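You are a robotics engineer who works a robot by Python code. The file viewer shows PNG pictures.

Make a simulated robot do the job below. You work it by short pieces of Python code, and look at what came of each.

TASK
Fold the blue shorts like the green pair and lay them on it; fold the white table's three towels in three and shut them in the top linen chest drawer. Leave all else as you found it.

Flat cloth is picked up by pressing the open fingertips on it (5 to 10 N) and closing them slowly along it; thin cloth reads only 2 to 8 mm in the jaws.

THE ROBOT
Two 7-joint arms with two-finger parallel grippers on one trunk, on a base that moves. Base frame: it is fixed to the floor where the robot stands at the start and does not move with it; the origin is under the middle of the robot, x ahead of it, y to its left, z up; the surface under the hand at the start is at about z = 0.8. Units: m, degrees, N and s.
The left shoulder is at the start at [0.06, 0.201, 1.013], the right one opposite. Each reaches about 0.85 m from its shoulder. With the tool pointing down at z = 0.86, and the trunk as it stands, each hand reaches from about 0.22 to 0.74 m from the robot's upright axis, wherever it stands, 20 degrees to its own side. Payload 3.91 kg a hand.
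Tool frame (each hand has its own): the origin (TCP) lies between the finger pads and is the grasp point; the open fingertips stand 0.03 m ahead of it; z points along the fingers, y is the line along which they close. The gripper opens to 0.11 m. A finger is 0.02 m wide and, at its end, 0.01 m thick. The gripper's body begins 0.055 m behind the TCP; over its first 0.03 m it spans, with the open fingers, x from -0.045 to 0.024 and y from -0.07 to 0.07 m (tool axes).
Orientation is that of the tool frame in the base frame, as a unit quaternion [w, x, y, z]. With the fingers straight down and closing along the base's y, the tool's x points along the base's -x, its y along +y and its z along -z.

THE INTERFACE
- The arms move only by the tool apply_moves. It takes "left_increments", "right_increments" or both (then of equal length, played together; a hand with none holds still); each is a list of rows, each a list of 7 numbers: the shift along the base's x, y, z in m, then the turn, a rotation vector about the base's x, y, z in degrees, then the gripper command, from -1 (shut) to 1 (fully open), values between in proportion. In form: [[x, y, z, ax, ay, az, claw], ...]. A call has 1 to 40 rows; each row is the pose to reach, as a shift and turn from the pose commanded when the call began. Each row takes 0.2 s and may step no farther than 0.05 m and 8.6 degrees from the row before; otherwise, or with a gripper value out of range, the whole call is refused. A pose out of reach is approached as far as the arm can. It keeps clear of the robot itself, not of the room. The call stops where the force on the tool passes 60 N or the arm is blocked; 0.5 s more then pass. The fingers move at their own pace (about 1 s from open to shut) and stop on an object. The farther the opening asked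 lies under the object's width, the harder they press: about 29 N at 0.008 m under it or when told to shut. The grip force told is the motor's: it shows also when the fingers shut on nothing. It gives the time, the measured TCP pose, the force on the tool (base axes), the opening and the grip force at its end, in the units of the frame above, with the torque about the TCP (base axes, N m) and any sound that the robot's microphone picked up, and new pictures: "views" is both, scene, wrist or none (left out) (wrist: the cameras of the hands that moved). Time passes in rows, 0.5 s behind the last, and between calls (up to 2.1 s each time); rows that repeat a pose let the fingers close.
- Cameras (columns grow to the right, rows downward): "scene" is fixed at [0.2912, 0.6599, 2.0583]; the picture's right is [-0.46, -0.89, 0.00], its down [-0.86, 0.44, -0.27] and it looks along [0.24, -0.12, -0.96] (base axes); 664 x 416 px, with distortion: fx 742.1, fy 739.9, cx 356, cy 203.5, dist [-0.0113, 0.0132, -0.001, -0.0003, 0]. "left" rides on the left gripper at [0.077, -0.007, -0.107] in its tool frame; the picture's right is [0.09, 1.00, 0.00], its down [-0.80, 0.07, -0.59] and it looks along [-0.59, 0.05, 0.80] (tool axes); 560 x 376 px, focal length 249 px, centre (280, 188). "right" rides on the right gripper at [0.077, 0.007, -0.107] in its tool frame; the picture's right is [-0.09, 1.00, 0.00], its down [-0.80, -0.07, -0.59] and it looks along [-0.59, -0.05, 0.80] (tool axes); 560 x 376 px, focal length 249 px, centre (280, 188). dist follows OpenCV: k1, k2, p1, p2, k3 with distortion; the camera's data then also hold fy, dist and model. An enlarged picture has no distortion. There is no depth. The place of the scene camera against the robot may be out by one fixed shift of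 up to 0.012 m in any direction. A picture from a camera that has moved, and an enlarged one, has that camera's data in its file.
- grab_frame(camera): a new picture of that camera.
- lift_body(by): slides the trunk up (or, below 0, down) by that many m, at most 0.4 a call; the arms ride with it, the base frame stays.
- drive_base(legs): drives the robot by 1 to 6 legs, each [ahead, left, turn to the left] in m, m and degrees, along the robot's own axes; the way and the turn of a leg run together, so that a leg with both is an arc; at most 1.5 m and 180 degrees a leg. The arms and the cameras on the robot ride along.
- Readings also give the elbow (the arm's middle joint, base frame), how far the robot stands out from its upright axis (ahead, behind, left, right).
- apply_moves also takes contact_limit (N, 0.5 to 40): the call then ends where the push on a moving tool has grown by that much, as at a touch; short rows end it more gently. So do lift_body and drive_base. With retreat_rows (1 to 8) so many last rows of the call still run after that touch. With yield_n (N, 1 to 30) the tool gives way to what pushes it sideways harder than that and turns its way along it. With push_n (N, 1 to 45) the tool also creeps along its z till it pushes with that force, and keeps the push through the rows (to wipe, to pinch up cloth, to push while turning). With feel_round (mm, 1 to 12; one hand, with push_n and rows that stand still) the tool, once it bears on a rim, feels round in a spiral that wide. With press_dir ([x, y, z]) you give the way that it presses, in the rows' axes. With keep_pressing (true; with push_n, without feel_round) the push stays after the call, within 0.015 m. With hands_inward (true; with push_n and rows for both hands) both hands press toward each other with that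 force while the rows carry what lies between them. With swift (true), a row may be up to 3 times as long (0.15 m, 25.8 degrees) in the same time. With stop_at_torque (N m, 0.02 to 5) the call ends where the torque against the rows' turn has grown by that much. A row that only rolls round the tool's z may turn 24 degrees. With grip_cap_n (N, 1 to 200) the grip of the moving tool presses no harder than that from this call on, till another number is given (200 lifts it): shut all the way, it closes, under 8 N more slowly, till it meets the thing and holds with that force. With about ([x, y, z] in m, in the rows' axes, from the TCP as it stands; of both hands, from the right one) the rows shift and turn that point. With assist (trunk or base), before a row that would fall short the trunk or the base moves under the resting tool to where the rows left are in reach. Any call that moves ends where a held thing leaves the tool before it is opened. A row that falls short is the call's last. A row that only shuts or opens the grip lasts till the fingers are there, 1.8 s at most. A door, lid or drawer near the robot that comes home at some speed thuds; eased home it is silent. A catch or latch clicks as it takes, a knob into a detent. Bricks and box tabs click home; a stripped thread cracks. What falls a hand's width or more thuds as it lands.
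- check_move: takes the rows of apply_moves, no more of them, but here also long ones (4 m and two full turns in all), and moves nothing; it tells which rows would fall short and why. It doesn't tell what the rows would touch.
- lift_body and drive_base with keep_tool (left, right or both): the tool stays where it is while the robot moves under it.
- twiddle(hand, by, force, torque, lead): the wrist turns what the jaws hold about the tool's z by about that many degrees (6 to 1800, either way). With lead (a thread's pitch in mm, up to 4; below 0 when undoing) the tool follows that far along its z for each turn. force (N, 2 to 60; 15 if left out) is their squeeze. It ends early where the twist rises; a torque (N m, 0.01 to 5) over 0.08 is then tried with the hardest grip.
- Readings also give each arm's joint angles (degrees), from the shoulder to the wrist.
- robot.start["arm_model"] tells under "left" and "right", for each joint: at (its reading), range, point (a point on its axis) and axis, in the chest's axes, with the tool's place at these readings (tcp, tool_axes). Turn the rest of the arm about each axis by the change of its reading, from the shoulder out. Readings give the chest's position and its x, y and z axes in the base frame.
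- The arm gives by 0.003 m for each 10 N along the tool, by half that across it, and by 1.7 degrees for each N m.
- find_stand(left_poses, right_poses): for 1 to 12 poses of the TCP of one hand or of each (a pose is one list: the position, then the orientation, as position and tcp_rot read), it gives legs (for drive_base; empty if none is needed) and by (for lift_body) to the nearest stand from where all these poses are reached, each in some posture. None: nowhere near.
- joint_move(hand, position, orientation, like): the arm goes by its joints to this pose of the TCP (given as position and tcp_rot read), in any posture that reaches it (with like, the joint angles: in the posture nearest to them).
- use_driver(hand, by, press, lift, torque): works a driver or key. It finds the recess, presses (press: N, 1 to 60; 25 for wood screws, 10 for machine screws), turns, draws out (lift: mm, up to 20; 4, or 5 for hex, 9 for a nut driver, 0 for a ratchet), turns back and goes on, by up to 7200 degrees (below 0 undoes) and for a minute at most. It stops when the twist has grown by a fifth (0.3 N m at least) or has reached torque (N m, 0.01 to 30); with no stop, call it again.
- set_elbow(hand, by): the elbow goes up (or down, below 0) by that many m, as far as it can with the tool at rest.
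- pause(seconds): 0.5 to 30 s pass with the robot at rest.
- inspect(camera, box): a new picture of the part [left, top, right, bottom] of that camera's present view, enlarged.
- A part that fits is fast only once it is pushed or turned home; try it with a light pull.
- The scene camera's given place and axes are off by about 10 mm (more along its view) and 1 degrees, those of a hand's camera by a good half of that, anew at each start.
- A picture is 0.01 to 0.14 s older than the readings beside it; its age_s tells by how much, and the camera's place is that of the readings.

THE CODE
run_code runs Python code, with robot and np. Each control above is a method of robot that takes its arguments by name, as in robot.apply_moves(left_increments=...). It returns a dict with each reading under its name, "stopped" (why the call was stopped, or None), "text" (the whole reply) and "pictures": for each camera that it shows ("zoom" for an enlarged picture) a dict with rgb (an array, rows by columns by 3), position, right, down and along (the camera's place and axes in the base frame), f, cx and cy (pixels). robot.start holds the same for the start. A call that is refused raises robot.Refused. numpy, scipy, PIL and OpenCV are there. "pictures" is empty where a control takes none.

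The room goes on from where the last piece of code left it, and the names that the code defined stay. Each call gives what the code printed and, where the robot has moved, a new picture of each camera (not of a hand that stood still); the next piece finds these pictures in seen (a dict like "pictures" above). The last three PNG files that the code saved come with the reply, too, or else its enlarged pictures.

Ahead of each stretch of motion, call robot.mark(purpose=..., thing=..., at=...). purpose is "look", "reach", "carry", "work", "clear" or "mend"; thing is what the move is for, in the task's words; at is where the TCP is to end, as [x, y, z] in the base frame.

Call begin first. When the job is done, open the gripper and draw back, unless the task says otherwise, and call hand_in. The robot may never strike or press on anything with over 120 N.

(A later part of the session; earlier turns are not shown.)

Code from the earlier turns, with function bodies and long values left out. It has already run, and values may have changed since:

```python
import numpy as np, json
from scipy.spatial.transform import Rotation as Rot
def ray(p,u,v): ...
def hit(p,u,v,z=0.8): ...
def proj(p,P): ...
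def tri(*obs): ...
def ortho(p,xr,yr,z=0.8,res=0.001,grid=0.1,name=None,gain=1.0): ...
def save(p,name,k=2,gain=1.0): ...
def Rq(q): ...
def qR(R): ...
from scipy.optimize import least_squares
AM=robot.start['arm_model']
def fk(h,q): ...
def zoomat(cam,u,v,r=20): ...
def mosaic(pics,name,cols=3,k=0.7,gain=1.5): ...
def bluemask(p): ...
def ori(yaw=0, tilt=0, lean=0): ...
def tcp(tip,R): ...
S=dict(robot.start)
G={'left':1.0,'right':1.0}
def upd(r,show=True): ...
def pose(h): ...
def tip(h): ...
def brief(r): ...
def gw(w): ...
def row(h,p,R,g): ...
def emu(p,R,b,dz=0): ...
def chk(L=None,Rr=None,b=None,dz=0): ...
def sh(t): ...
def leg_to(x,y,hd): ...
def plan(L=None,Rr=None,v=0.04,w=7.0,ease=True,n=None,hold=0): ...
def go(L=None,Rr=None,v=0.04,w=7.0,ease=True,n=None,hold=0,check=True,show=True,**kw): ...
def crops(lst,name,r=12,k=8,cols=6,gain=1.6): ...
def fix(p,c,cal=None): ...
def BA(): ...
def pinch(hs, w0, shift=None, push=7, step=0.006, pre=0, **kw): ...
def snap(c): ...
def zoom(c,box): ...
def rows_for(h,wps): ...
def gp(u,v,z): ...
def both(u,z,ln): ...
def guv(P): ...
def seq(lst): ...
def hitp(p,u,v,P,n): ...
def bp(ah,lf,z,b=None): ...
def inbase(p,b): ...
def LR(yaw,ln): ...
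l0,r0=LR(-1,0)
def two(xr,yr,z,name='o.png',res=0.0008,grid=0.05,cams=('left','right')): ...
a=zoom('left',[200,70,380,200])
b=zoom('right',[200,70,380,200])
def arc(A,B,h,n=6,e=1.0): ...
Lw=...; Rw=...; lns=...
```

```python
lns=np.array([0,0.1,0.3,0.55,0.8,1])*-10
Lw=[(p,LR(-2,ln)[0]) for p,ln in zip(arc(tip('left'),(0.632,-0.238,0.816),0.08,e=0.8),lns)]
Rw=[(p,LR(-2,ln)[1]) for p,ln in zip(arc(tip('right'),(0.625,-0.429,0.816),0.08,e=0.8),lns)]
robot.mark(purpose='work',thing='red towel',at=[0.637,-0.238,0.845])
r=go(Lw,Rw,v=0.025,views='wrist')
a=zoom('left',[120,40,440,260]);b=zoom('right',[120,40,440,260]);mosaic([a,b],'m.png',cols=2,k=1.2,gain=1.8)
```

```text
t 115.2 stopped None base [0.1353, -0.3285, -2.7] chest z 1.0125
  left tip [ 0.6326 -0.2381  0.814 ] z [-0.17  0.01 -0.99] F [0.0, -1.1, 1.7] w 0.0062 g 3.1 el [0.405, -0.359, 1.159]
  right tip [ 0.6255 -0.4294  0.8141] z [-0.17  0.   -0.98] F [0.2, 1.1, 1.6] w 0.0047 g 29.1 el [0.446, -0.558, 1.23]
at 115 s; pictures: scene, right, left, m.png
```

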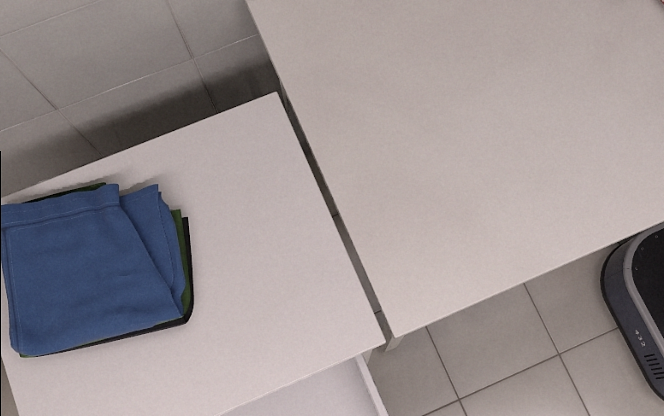

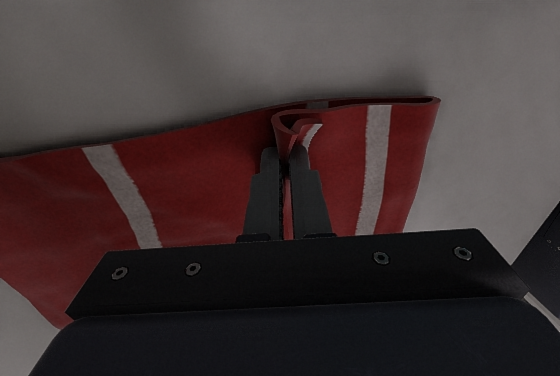

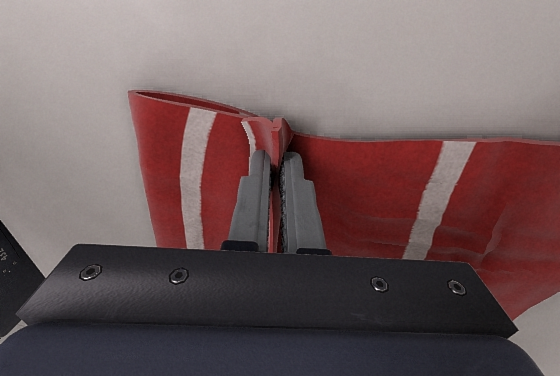

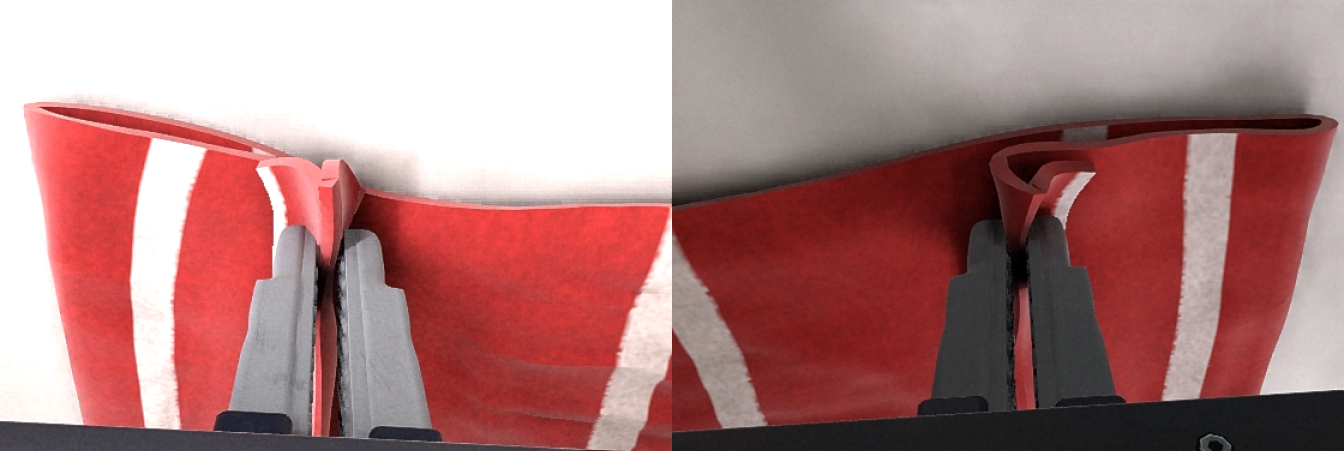

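```python
two((0.45,0.92),(-0.55,-0.1),0.806,res=0.0006)
```

```text
at 115 s; pictures: o.png
```

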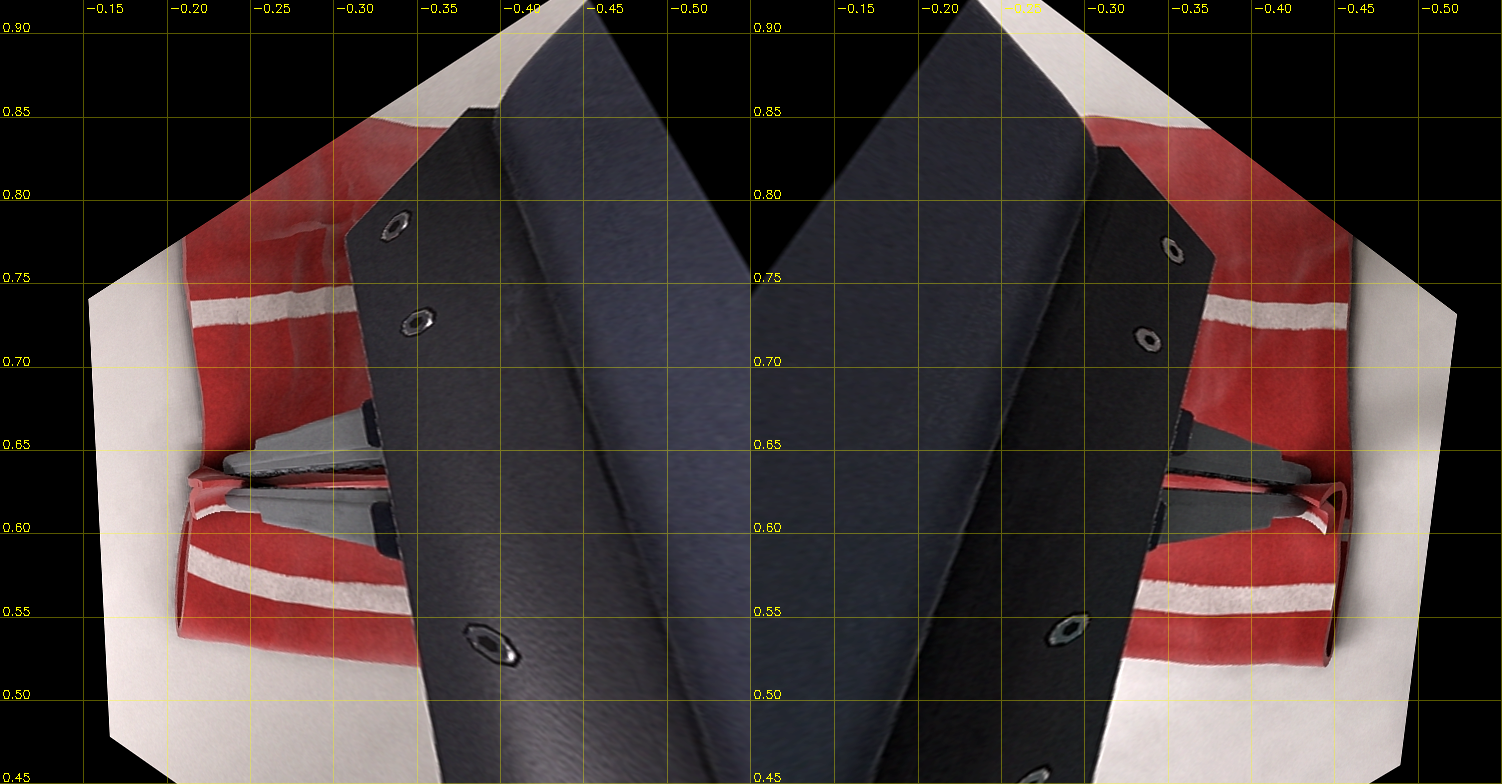

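```python
robot.mark(purpose='clear',thing='red towel',at=[0.672,-0.238,0.89])
tl=tip('left');tr=tip('right');g=gw(0.022)
st=[(0,0.815,-10),(0,0.815,-10),(0,0.815,-10),(0.007,0.814,-7),(0.016,0.813,-4),(0.025,0.813,0),(0.034,0.813,3),(0.043,0.813,6),(0.051,0.815,9),(0.055,0.83,11),(0.052,0.86,12)]
kw=dict(left_increments=rows_for('left',[((tl[0]+d,tl[1],z),LR(-2,ln)[0],g) for d,z,ln in st]),right_increments=rows_for('right',[((tr[0]+d,tr[1],z),LR(-2,ln)[1],g) for d,z,ln in st]))
t=robot.check_move(**kw)['text'];print(t)
if 'every row' in t:
    r=upd(robot.apply_moves(**kw,views='wrist'));G['left']=G['right']=g
    two((0.45,0.92),(-0.55,-0.1),0.806,res=0.0006)
```

```text
every row is in reach
t 117.9 stopped None base [0.1353, -0.3285, -2.7] chest z 1.0128
  left tip [ 0.6839 -0.2376  0.8594] z [ 0.21 -0.01 -0.98] F [-0.5, 0.3, -0.5] w 0.0222 g 0.1 el [0.369, -0.344, 1.216]
  right tip [ 0.6785 -0.4293  0.8595] z [ 0.2  -0.01 -0.98] F [0.0, 0.5, -0.1] w 0.0215 g 0.1 el [0.406, -0.552, 1.27]
at 118 s; pictures: scene, right, left, o.png
```

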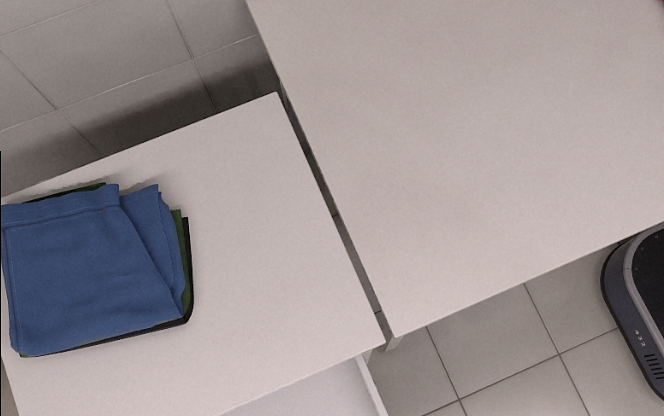

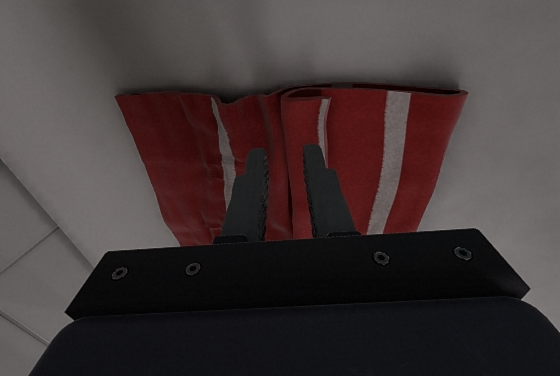

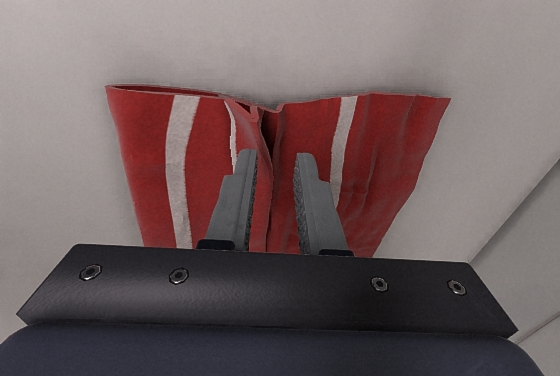

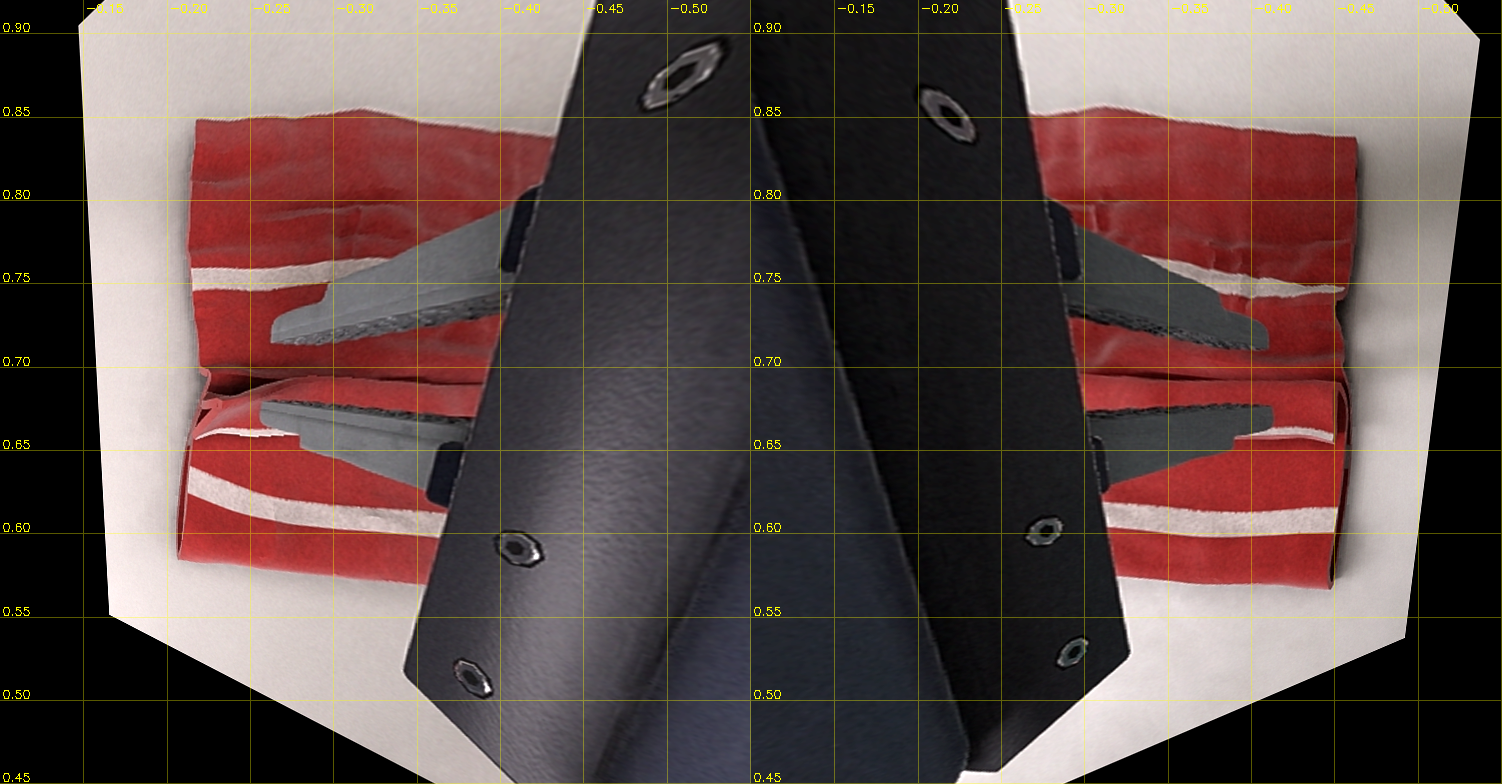

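```python
def chestT():
    return np.array(S['chest position']),np.array(S['chest axes']).T
def wfk(h,q):
    c,Rc_=chestT();p,R,pts=fk(h,q);return c+Rc_@p,Rc_@R,c+pts@Rc_.T
def ik(h,p,R,q0,wq=0.0002):
    lo,hi=np.array(AM[h]['range']).T
    def res(q):
        a,B,_=wfk(h,q);return np.r_[(a-p),0.2*(Rot.from_matrix(B)*R.inv()).as_rotvec(),wq*(q-q0)/10]
    s=least_squares(res,np.clip(q0,lo+1,hi-1),bounds=(lo,hi));return s.x,np.linalg.norm(s.fun[:6])
print(S['left_joint angles'],S['right_joint angles'])
print(wfk('left',S['left_joint angles'])[0],pose('left')[0])
RT=LR(-2,0)[0];pT=tcp((0.585,-0.235,0.90),RT)
qT,e=ik('left',pT,RT,np.array([5,40,-5,100,-35,45,80.]));print(qT.round(1),e)
qT2,e=ik('left',pT,RT,np.array([5,40,-5,100,-35,45,-100.]));print(qT2.round(1),e)
q0=np.array(S['left_joint angles'])
for f in np.linspace(0,1,7):
    a,B,pts=wfk('left',q0+(qT-q0)*f);print(round(f,2),(a+0.03*B[:,2]).round(3),B[:,2].round(2),pts[3].round(2))
a=zoom('left',[90,60,460,260]);b=zoom('right',[100,60,480,260]);mosaic([a,b],'m.png',cols=2,k=1.4,gain=1.8)
```

```text
[123.3, -69.3, 104.1, 92.8, 56.8, 55.6, -117.3] [-19.6, 43.4, -2.1, 90.1, -30.6, 45.2, -52.9]
[ 0.6766314  -0.23835944  0.89012186] [ 0.6777 -0.2373  0.8888]
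[  8.1  34.8  35.4 101.4 -42.1  65.4 -42.4] 2.1333169123866764e-05
[-18.7  30.3  -1.  101.4 -22.3  56.7 -58.1] 8.005536127672333e-06
0.0 [ 0.683 -0.239  0.861] [ 0.21 -0.01 -0.98] [ 0.37 -0.35  1.22]
0.17 [ 0.66  -0.255  1.03 ] [ 0.41 -0.04 -0.91] [ 0.26 -0.31  1.3 ]
0.33 [ 0.613 -0.228  1.13 ] [ 0.5  -0.12 -0.86] [ 0.18 -0.22  1.34]
0.5 [ 0.587 -0.185  1.148] [ 0.48 -0.21 -0.85] [ 0.16 -0.11  1.35]
0.67 [ 0.589 -0.166  1.097] [ 0.34 -0.27 -0.9 ] [ 0.21 -0.02  1.33]
0.83 [ 0.596 -0.189  1.005] [ 0.15 -0.21 -0.97] [0.3  0.02 1.3 ]
1.0 [ 0.585 -0.235  0.9  ] [-0.  0. -1.] [ 0.4  -0.02  1.26]
at 118 s; pictures: m.png
```

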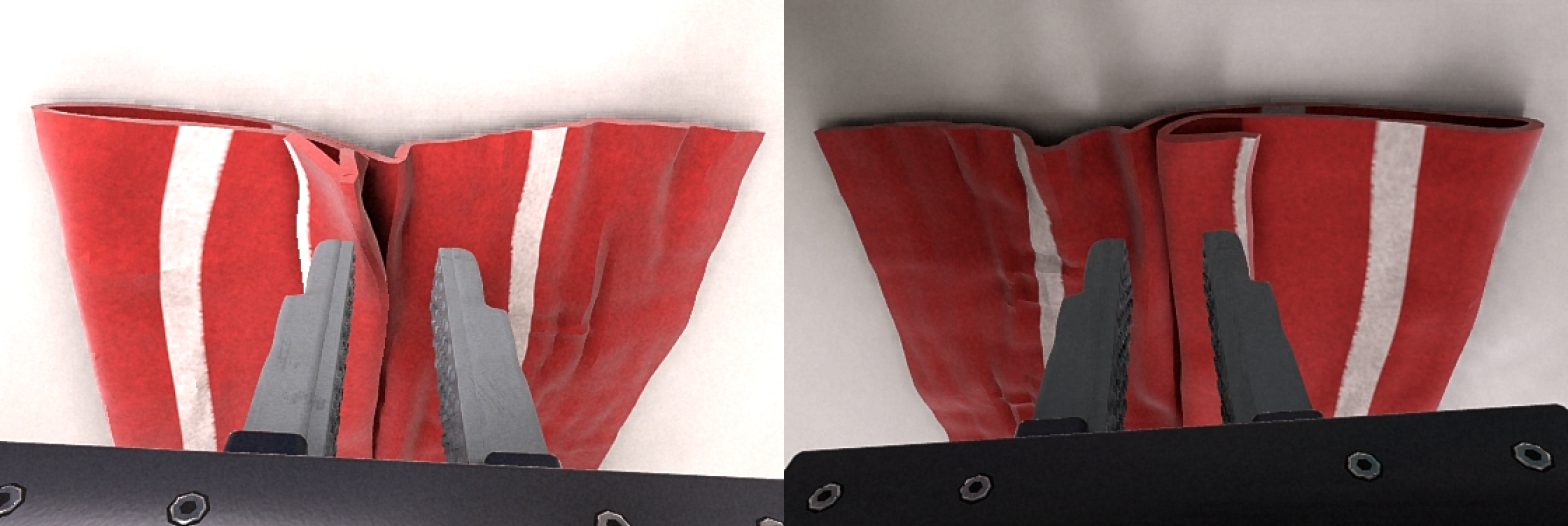

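```python
robot.mark(purpose='mend',thing='red towel',at=[0.588,-0.235,0.9])
pT=tcp((0.59,-0.235,0.87),LR(-3,0)[0])
r=upd(robot.joint_move(hand='left',position=list(map(float,pT)),orientation=qR(LR(-3,0)[0]),like=[0,34,22,101,-34,60,-46]))
print(S['left_joint angles'])
g=gw(0.034);l0,r0=LR(-3,0)
r=go([((0.59,-0.235,0.855),l0,g),((0.591,-0.235,0.845),l0,g)],[((0.60,-0.425,0.858),LR(-3,3)[1],g),((0.58,-0.421,0.845),r0,g)],v=0.03,views='wrist')
two((0.5,0.92),(-0.52,-0.15),0.806,res=0.0005)
```

```text
t 123.2 stopped None base [0.1353, -0.3285, -2.7] chest z 1.013
  left tip [ 0.59   -0.2355  0.8697] z [-0.  0. -1.] F [-0.3, 0.2, -0.1] w 0.0222 g 0.1 el [0.405, -0.045, 1.272]
  right tip [ 0.6773 -0.4292  0.8595] z [ 0.2  -0.01 -0.98] F [-0.2, 0.2, -0.1] w 0.0215 g 0.0 el [0.405, -0.552, 1.271]
[-0.5, 35.7, 21.8, 102.1, -38.0, 58.0, -46.8]
t 124.9 stopped None base [0.1353, -0.3285, -2.7] chest z 1.0131
  left tip [ 0.5913 -0.234   0.8451] z [-0. -0. -1.] F [0.0, 0.2, 0.0] w 0.0339 g 0.1 el [0.417, -0.048, 1.263]
  right tip [ 0.5806 -0.421   0.8451] z [ 0.01  0.01 -1.  ] F [-0.2, -0.2, 0.1] w 0.0335 g 0.0 el [0.387, -0.563, 1.285]
at 125 s; pictures: scene, right, left, o.png
```

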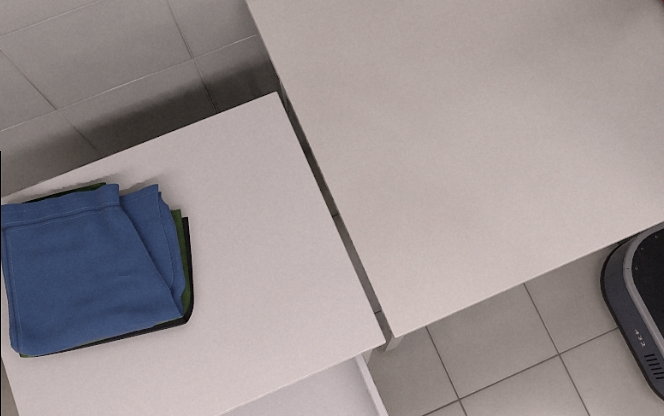

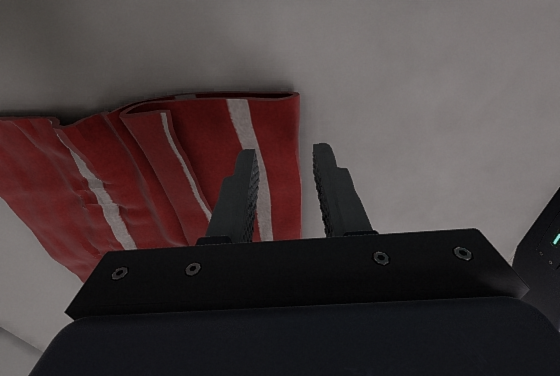

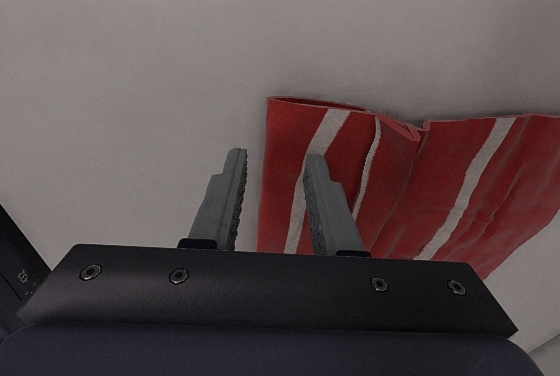

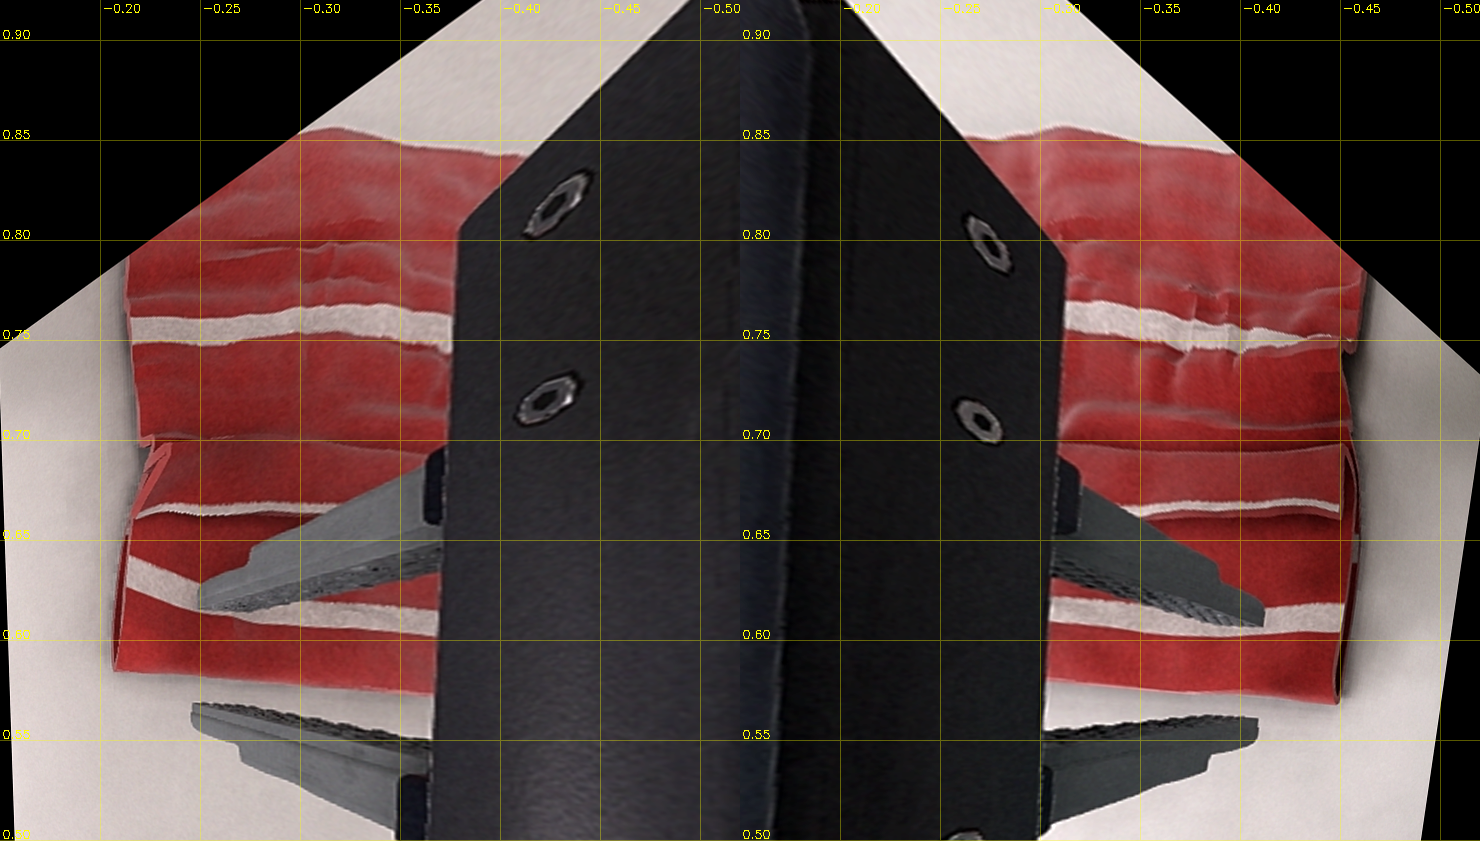

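```python
l0,r0=LR(-3,5)
robot.mark(purpose='mend',thing='red towel',at=[0.607,-0.235,0.835])
r=go([((0.597,-0.235,0.817),l0)],[((0.585,-0.421,0.817),r0)],v=0.025,show=False)
r=pinch(['left','right'],0.034,{h:np.array([0.011,0,0]) for h in('left','right')},push=6,pre=6,step=0.005,views='wrist')
a=zoom('left',[200,70,380,200]);b=zoom('right',[200,70,380,200]);mosaic([a,b],'m.png',cols=2,k=1.2,gain=1.8)
```

```text
t 130.4 stopped None base [0.1353, -0.3285, -2.7] chest z 1.0131
  left tip [ 0.6072 -0.236   0.8077] z [ 0.09 -0.   -1.  ] F [-1.5, -0.3, 7.9] w 0.0066 g 22.3 el [0.433, -0.06, 1.252]
  right tip [ 0.5964 -0.4218  0.8075] z [ 0.09 -0.01 -1.  ] F [-1.3, -1.5, 8.2] w 0.0062 g 23.4 el [0.404, -0.545, 1.272]
at 130 s; pictures: scene, right, left, m.png
```

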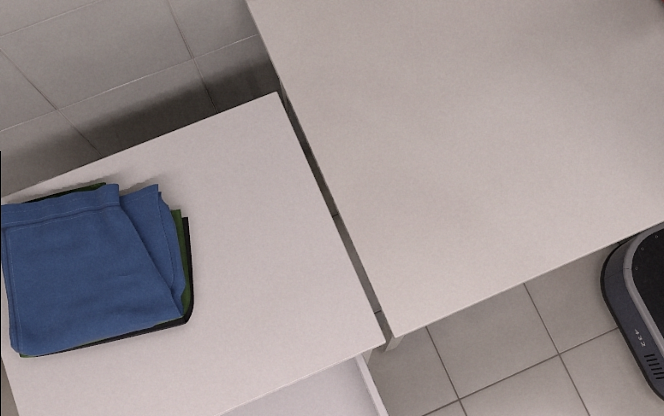

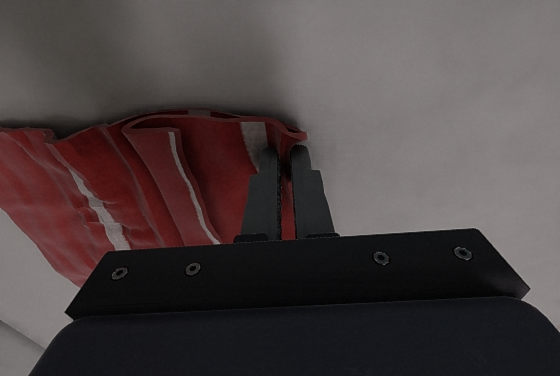

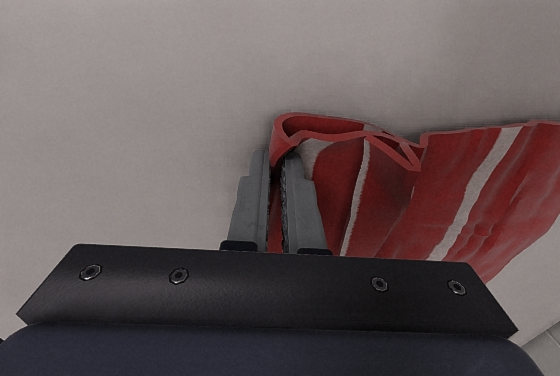

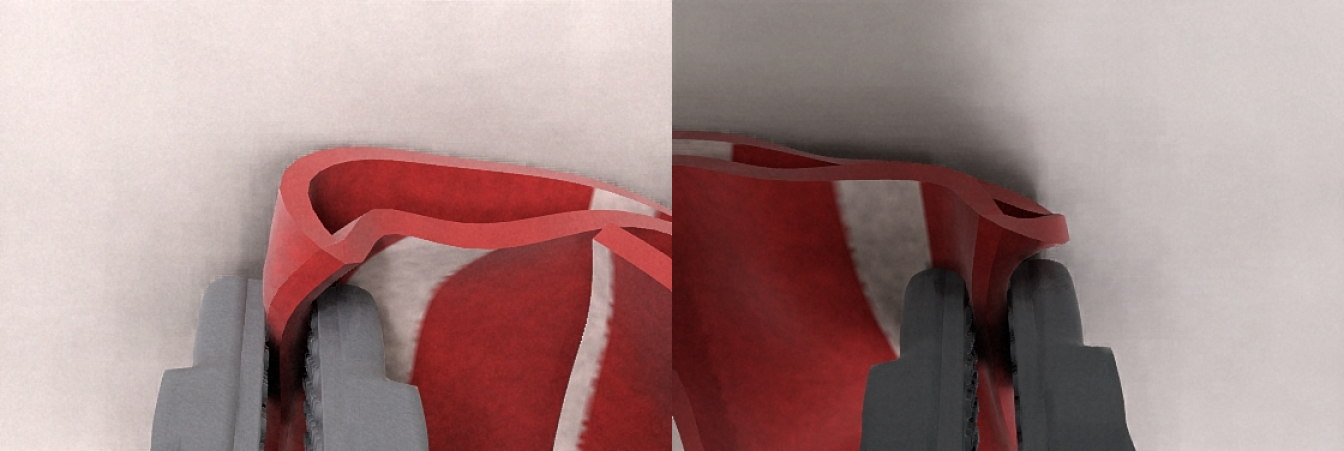

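```python
robot.mark(purpose='mend',thing='red towel',at=[0.53,-0.233,1.0])
l1,r1=LR(-3,0)
r=go([((0.565,-0.234,0.86),l0),((0.53,-0.233,0.972),l1)],[((0.555,-0.421,0.86),r0),((0.521,-0.421,0.972),r1)],v=0.025,views='wrist')
two((0.42,0.85),(-0.52,-0.15),0.804,res=0.0005)
```

```text
t 132.9 stopped None base [0.1353, -0.3285, -2.7] chest z 1.013
  left tip [ 0.5305 -0.2323  0.9688] z [-0. -0. -1.] F [-0.2, -0.7, -0.4] w 0.0051 g 17.8 el [0.319, -0.03, 1.315]
  right tip [ 0.5208 -0.4211  0.9698] z [-0.01  0.   -1.  ] F [-0.2, 0.8, -0.5] w 0.0047 g 19.3 el [0.292, -0.596, 1.328]
at 134 s; pictures: scene, right, left, o.png
```

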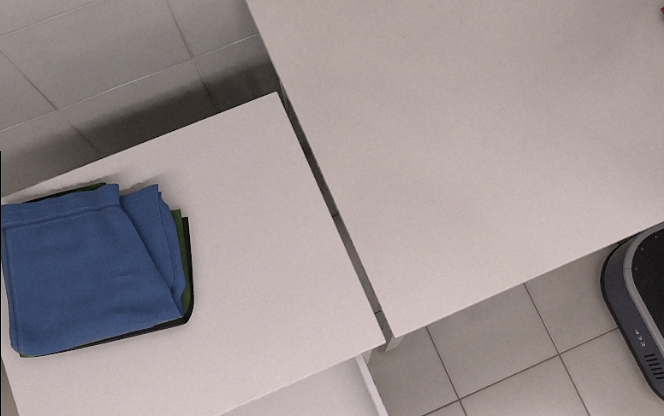

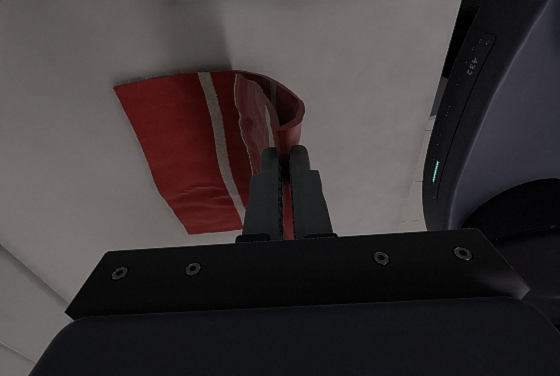

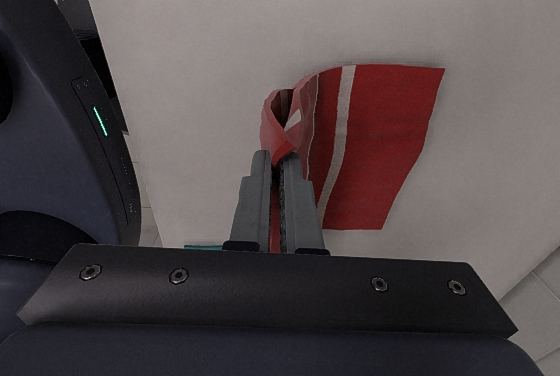

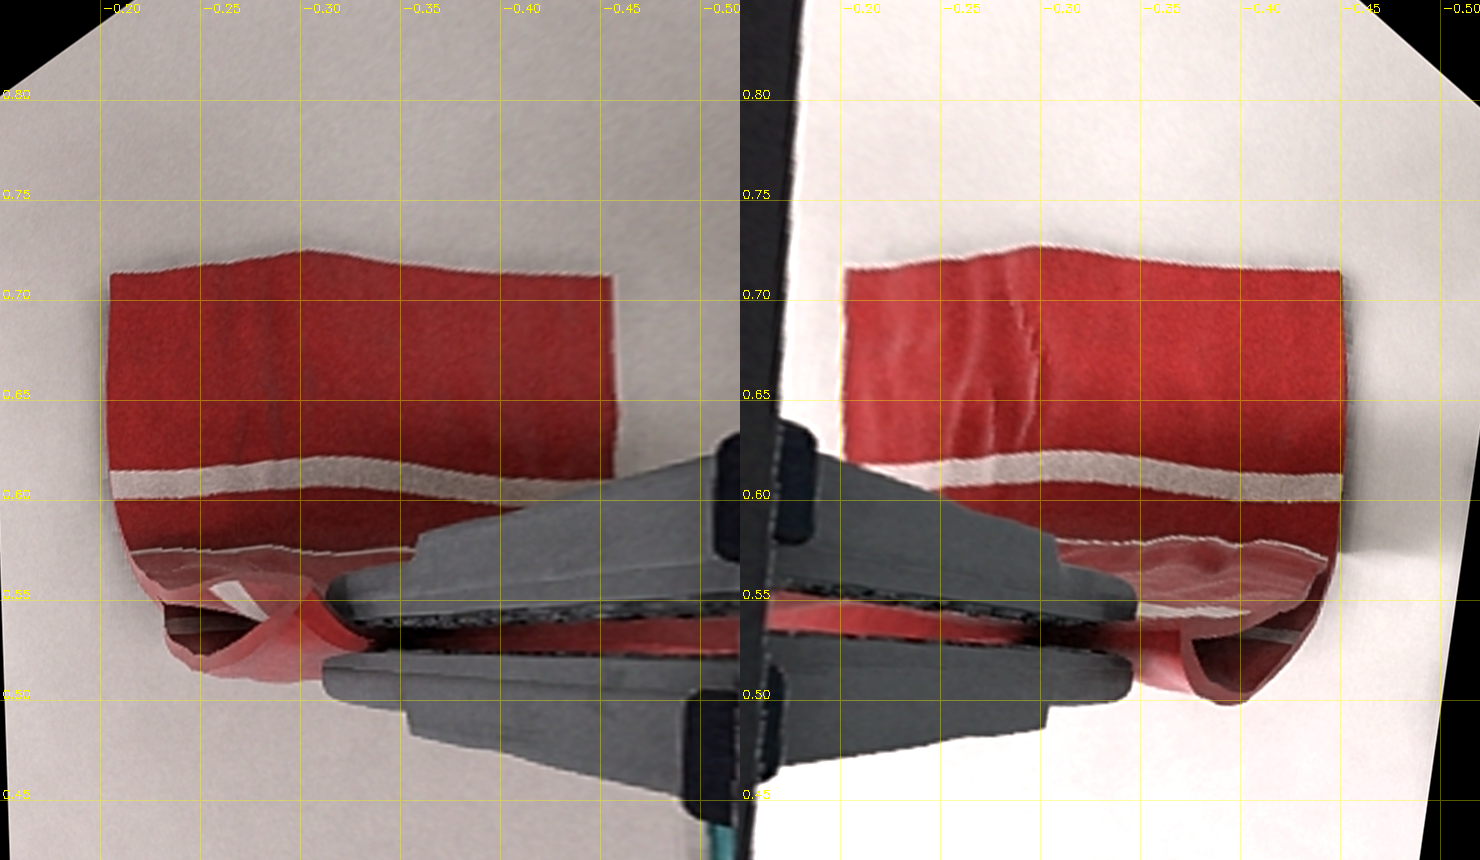

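```python
pp=[(0.545,0.15,-3),(0.566,0.132,-8),(0.605,0.108,-15),(0.65,0.07,-22),(0.682,0.036,-27),(0.696,0.019,-28)]
Lw=[((x,-0.233,0.803+h),LR(-1,ln)[0]) for x,h,ln in pp];Rw=[((x-0.005,-0.421,0.803+h),LR(-1,ln)[1]) for x,h,ln in pp]
robot.mark(purpose='work',thing='red towel',at=[0.71,-0.233,0.848])
r=go(Lw,Rw,v=0.02,views='wrist')
a=zoom('left',[90,40,460,260]);b=zoom('right',[100,40,480,260]);mosaic([a,b],'m.png',cols=2,k=1.4,gain=1.8)
```

```text
t 136.8 stopped None base [0.1353, -0.3285, -2.7] chest z 1.0131
  left tip [ 0.6958 -0.2328  0.8213] z [-0.46  0.01 -0.89] F [-1.1, -0.1, 0.0] w 0.0043 g 28.9 el [0.526, -0.116, 1.117]
  right tip [ 0.6911 -0.4203  0.8212] z [-0.47  0.01 -0.88] F [-1.2, -0.4, 0.0] w 0.0047 g 18.8 el [0.511, -0.5109, 1.111]
at 137 s; pictures: scene, right, left, m.png
```

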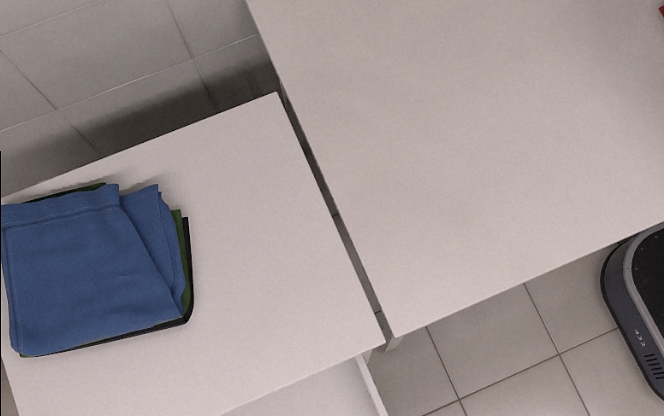

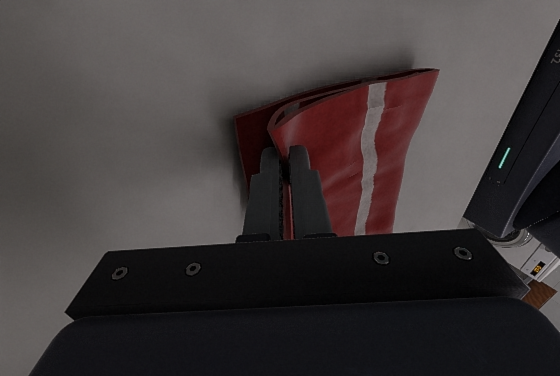

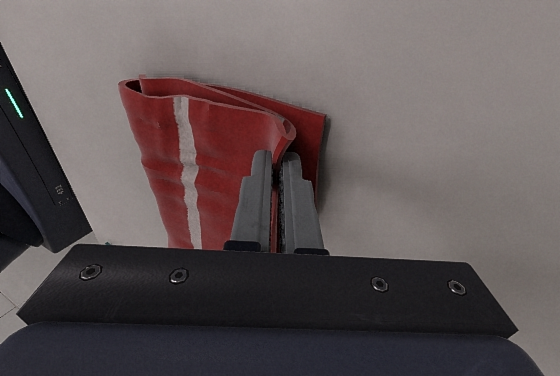

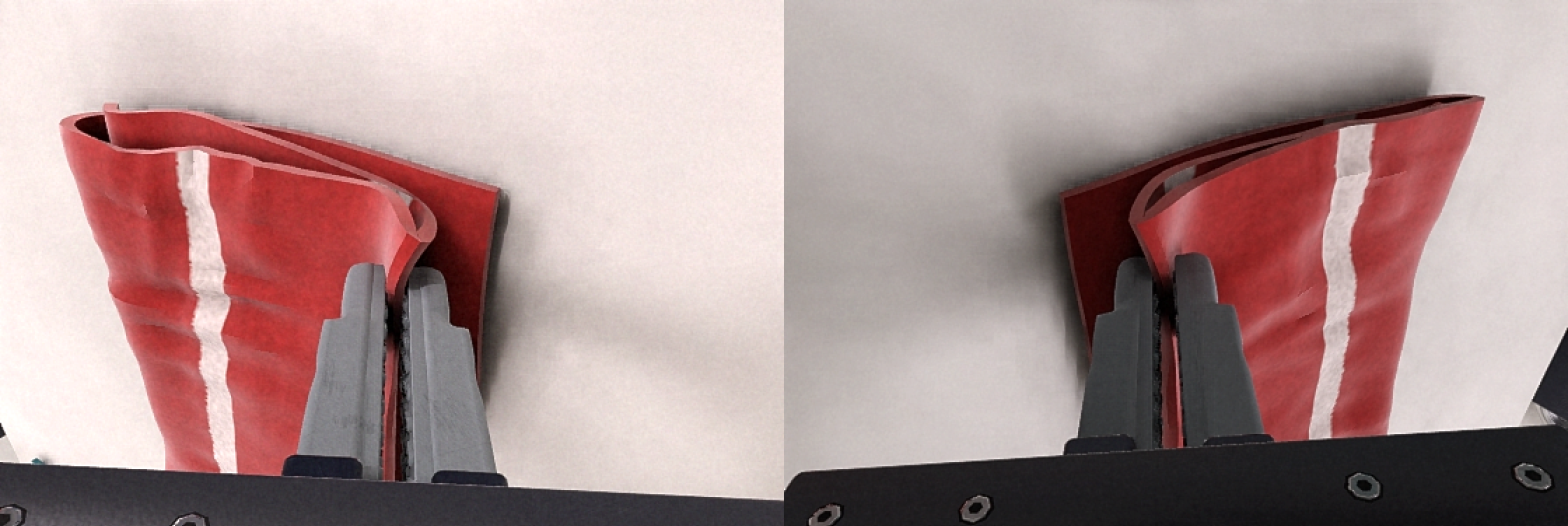

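```python
robot.mark(purpose='clear',thing='red towel',at=[0.68,-0.235,0.88])
tl=tip('left');tr=tip('right')
def play(Lw,Rw,**kw):
    k={}
    if Lw is not None:k['left_increments']=rows_for('left',Lw)
    if Rw is not None:k['right_increments']=rows_for('right',Rw)
    t=robot.check_move(**k)['text']
    if 'every row is in reach' not in t: raise RuntimeError('NOT MOVED '+t)
    r=robot.apply_moves(**k,**kw)
    for kk,x in k.items(): G[kk.split('_')[0]]=x[-1][6]
    return upd(r)
st=[(0,0.822,-28,0.018),(0,0.822,-28,0.018),(0,0.822,-28,0.018),(0.008,0.827,-27,0.018),(0.016,0.837,-24,0.02),(0.018,0.848,-18,0.03),(0.008,0.855,-11,0.04),(-0.006,0.855,-5,0.05),(-0.016,0.85,0,0.05)]
r=play([((tl[0]+d,tl[1],z),LR(-1,ln)[0],gw(w)) for d,z,ln,w in st],[((tr[0]+d,tr[1],z),LR(-1,ln)[1],gw(w)) for d,z,ln,w in st],views='wrist')
two((0.48,0.8),(-0.52,-0.15),0.808,res=0.0005)
```

```text
t 139.2 stopped None base [0.1353, -0.3285, -2.7] chest z 1.0129
  left tip [ 0.6805 -0.2331  0.8502] z [-0.01 -0.   -1.  ] F [-0.2, 0.2, -0.4] w 0.0503 g 0.1 el [0.456, -0.066, 1.229]
  right tip [ 0.6751 -0.4203  0.8501] z [ 0.01 -0.   -1.  ] F [-0.1, -0.1, 0.2] w 0.0503 g 0.0 el [0.433, -0.545, 1.245]
at 139 s; pictures: scene, right, left, o.png
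```

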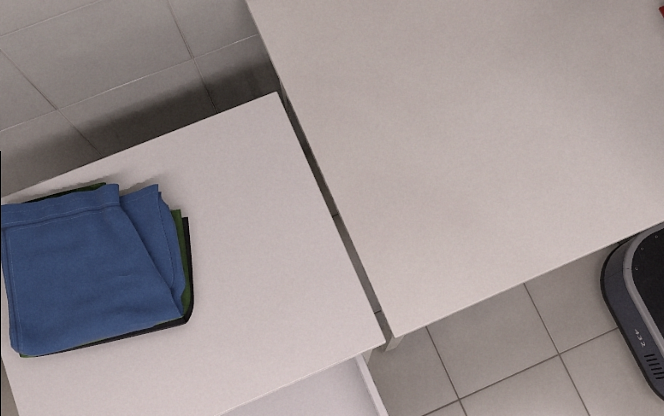

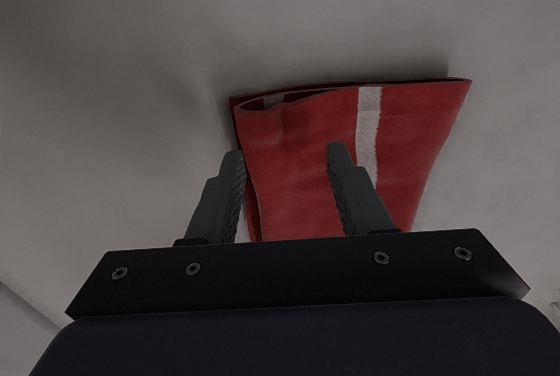

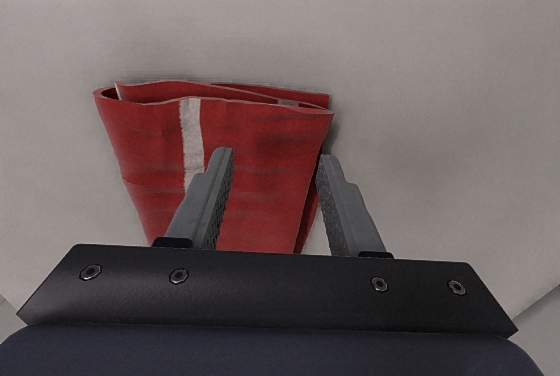

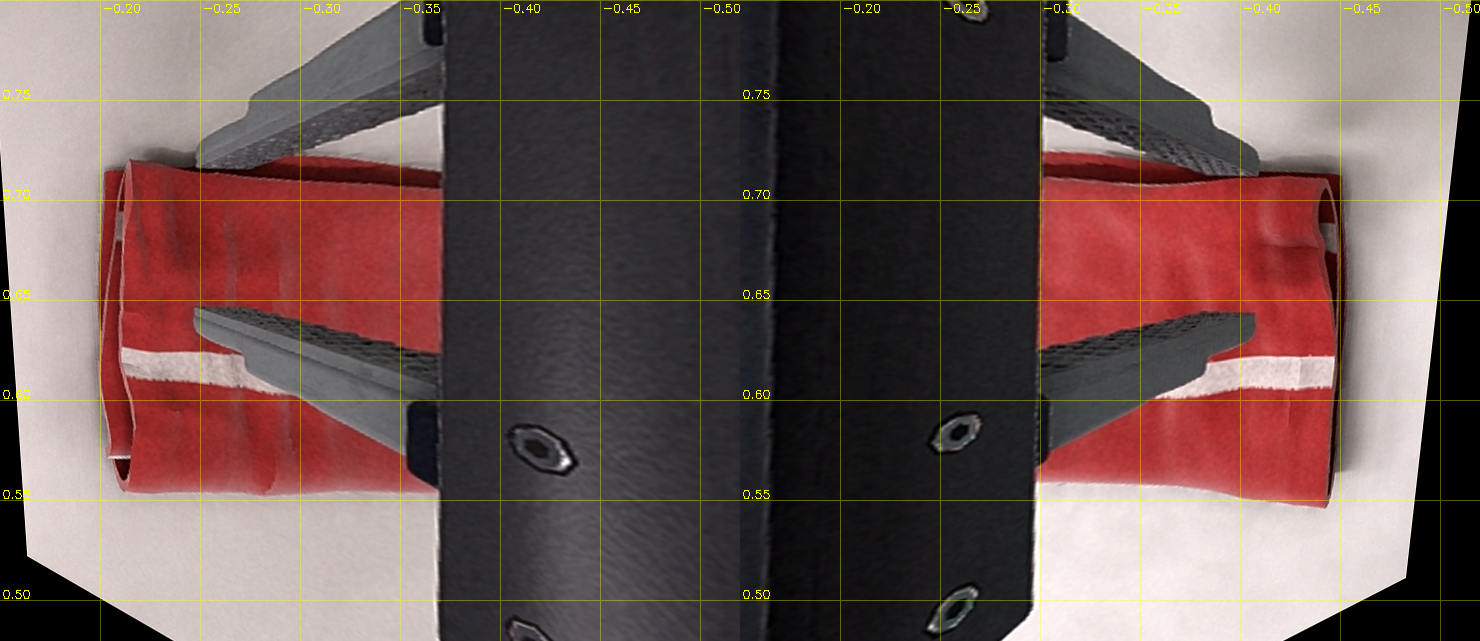

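```python
l0,r0=LR(-1,0);g=gw(0.056)
robot.mark(purpose='reach',thing='red towel',at=[0.672,-0.24,0.84])
r=go([((0.672,-0.24,0.822),l0,g)],[((0.669,-0.413,0.822),r0,g)],v=0.025,show=False)
r=pinch(['left','right'],0.056,push=7,pre=6,views='wrist')
a=zoom('left',[180,60,380,200]);b=zoom('right',[180,60,380,200]);mosaic([a,b],'m.png',cols=2,k=1.2,gain=1.8)
```

```text
t 146.2 stopped None base [0.1353, -0.3285, -2.7] chest z 1.013
  left tip [ 0.6719 -0.2402  0.8101] z [ 0.  0. -1.] F [-0.6, -0.8, 6.2] w 0.0137 g 28.8 el [0.468, -0.074, 1.216]
  right tip [ 0.6693 -0.4124  0.8112] z [ 0. -0. -1.] F [0.2, 1.1, 7.4] w 0.0137 g 28.1 el [0.446, -0.536, 1.231]
at 146 s; pictures: scene, right, left, m.png
```

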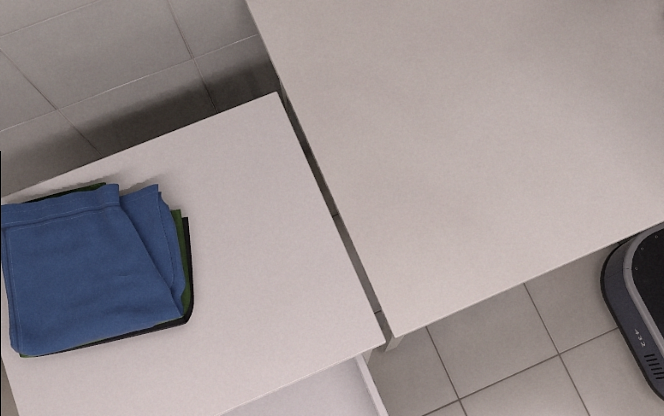

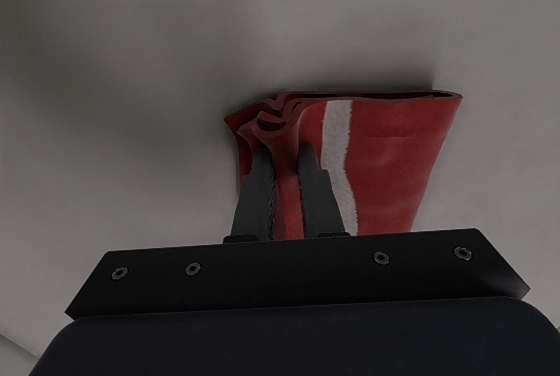

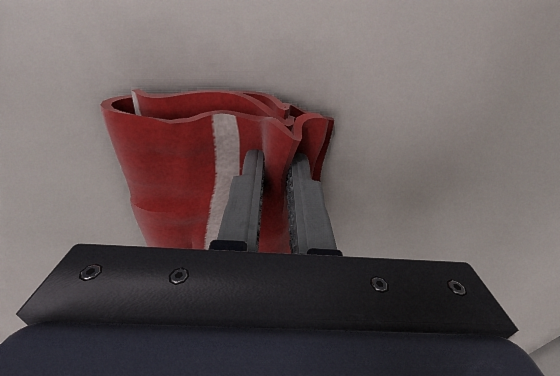

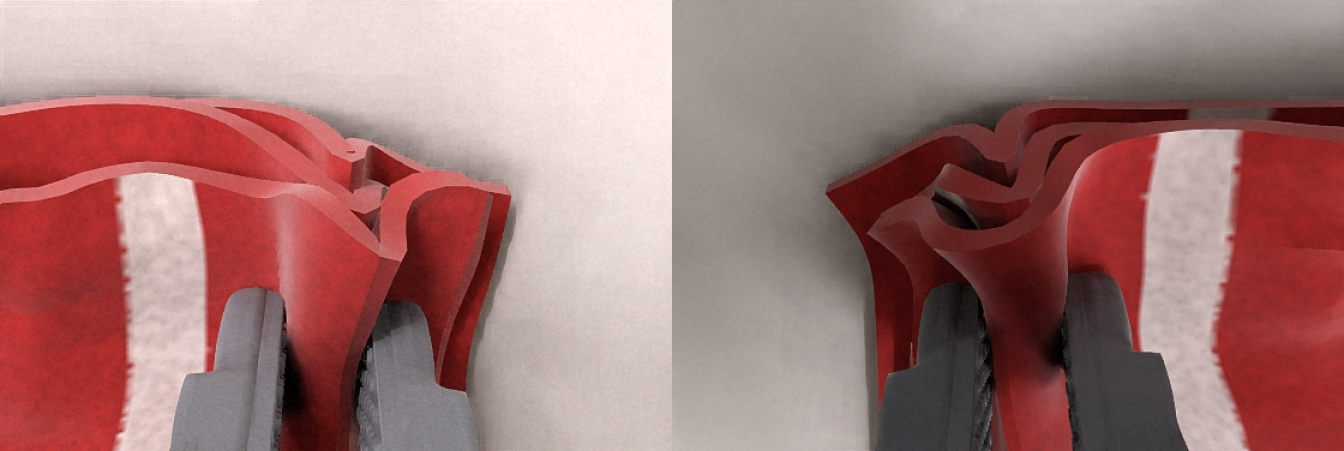

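```python
robot.mark(purpose='carry',thing='red towel',at=[0.66,-0.24,0.89])
r=go([((0.66,-0.24,0.86),l0)],[((0.657,-0.413,0.86),r0)],v=0.02,views='wrist')
a=zoom('left',[140,60,400,220]);b=zoom('right',[160,60,420,220]);mosaic([a,b],'m.png',cols=2,k=1.3,gain=1.8)
```

```text
t 147.7 stopped None base [0.1353, -0.3285, -2.7] chest z 1.0129
  left tip [ 0.6601 -0.2401  0.8569] z [ 0.  0. -1.] F [-0.4, -0.9, -0.6] w 0.0137 g 27.9 el [0.445, -0.067, 1.242]
  right tip [ 0.6568 -0.4135  0.8567] z [-0.  0. -1.] F [0.1, 1.2, -0.2] w 0.0137 g 26.4 el [0.423, -0.546, 1.255]
at 149 s; pictures: scene, right, left, m.png
```

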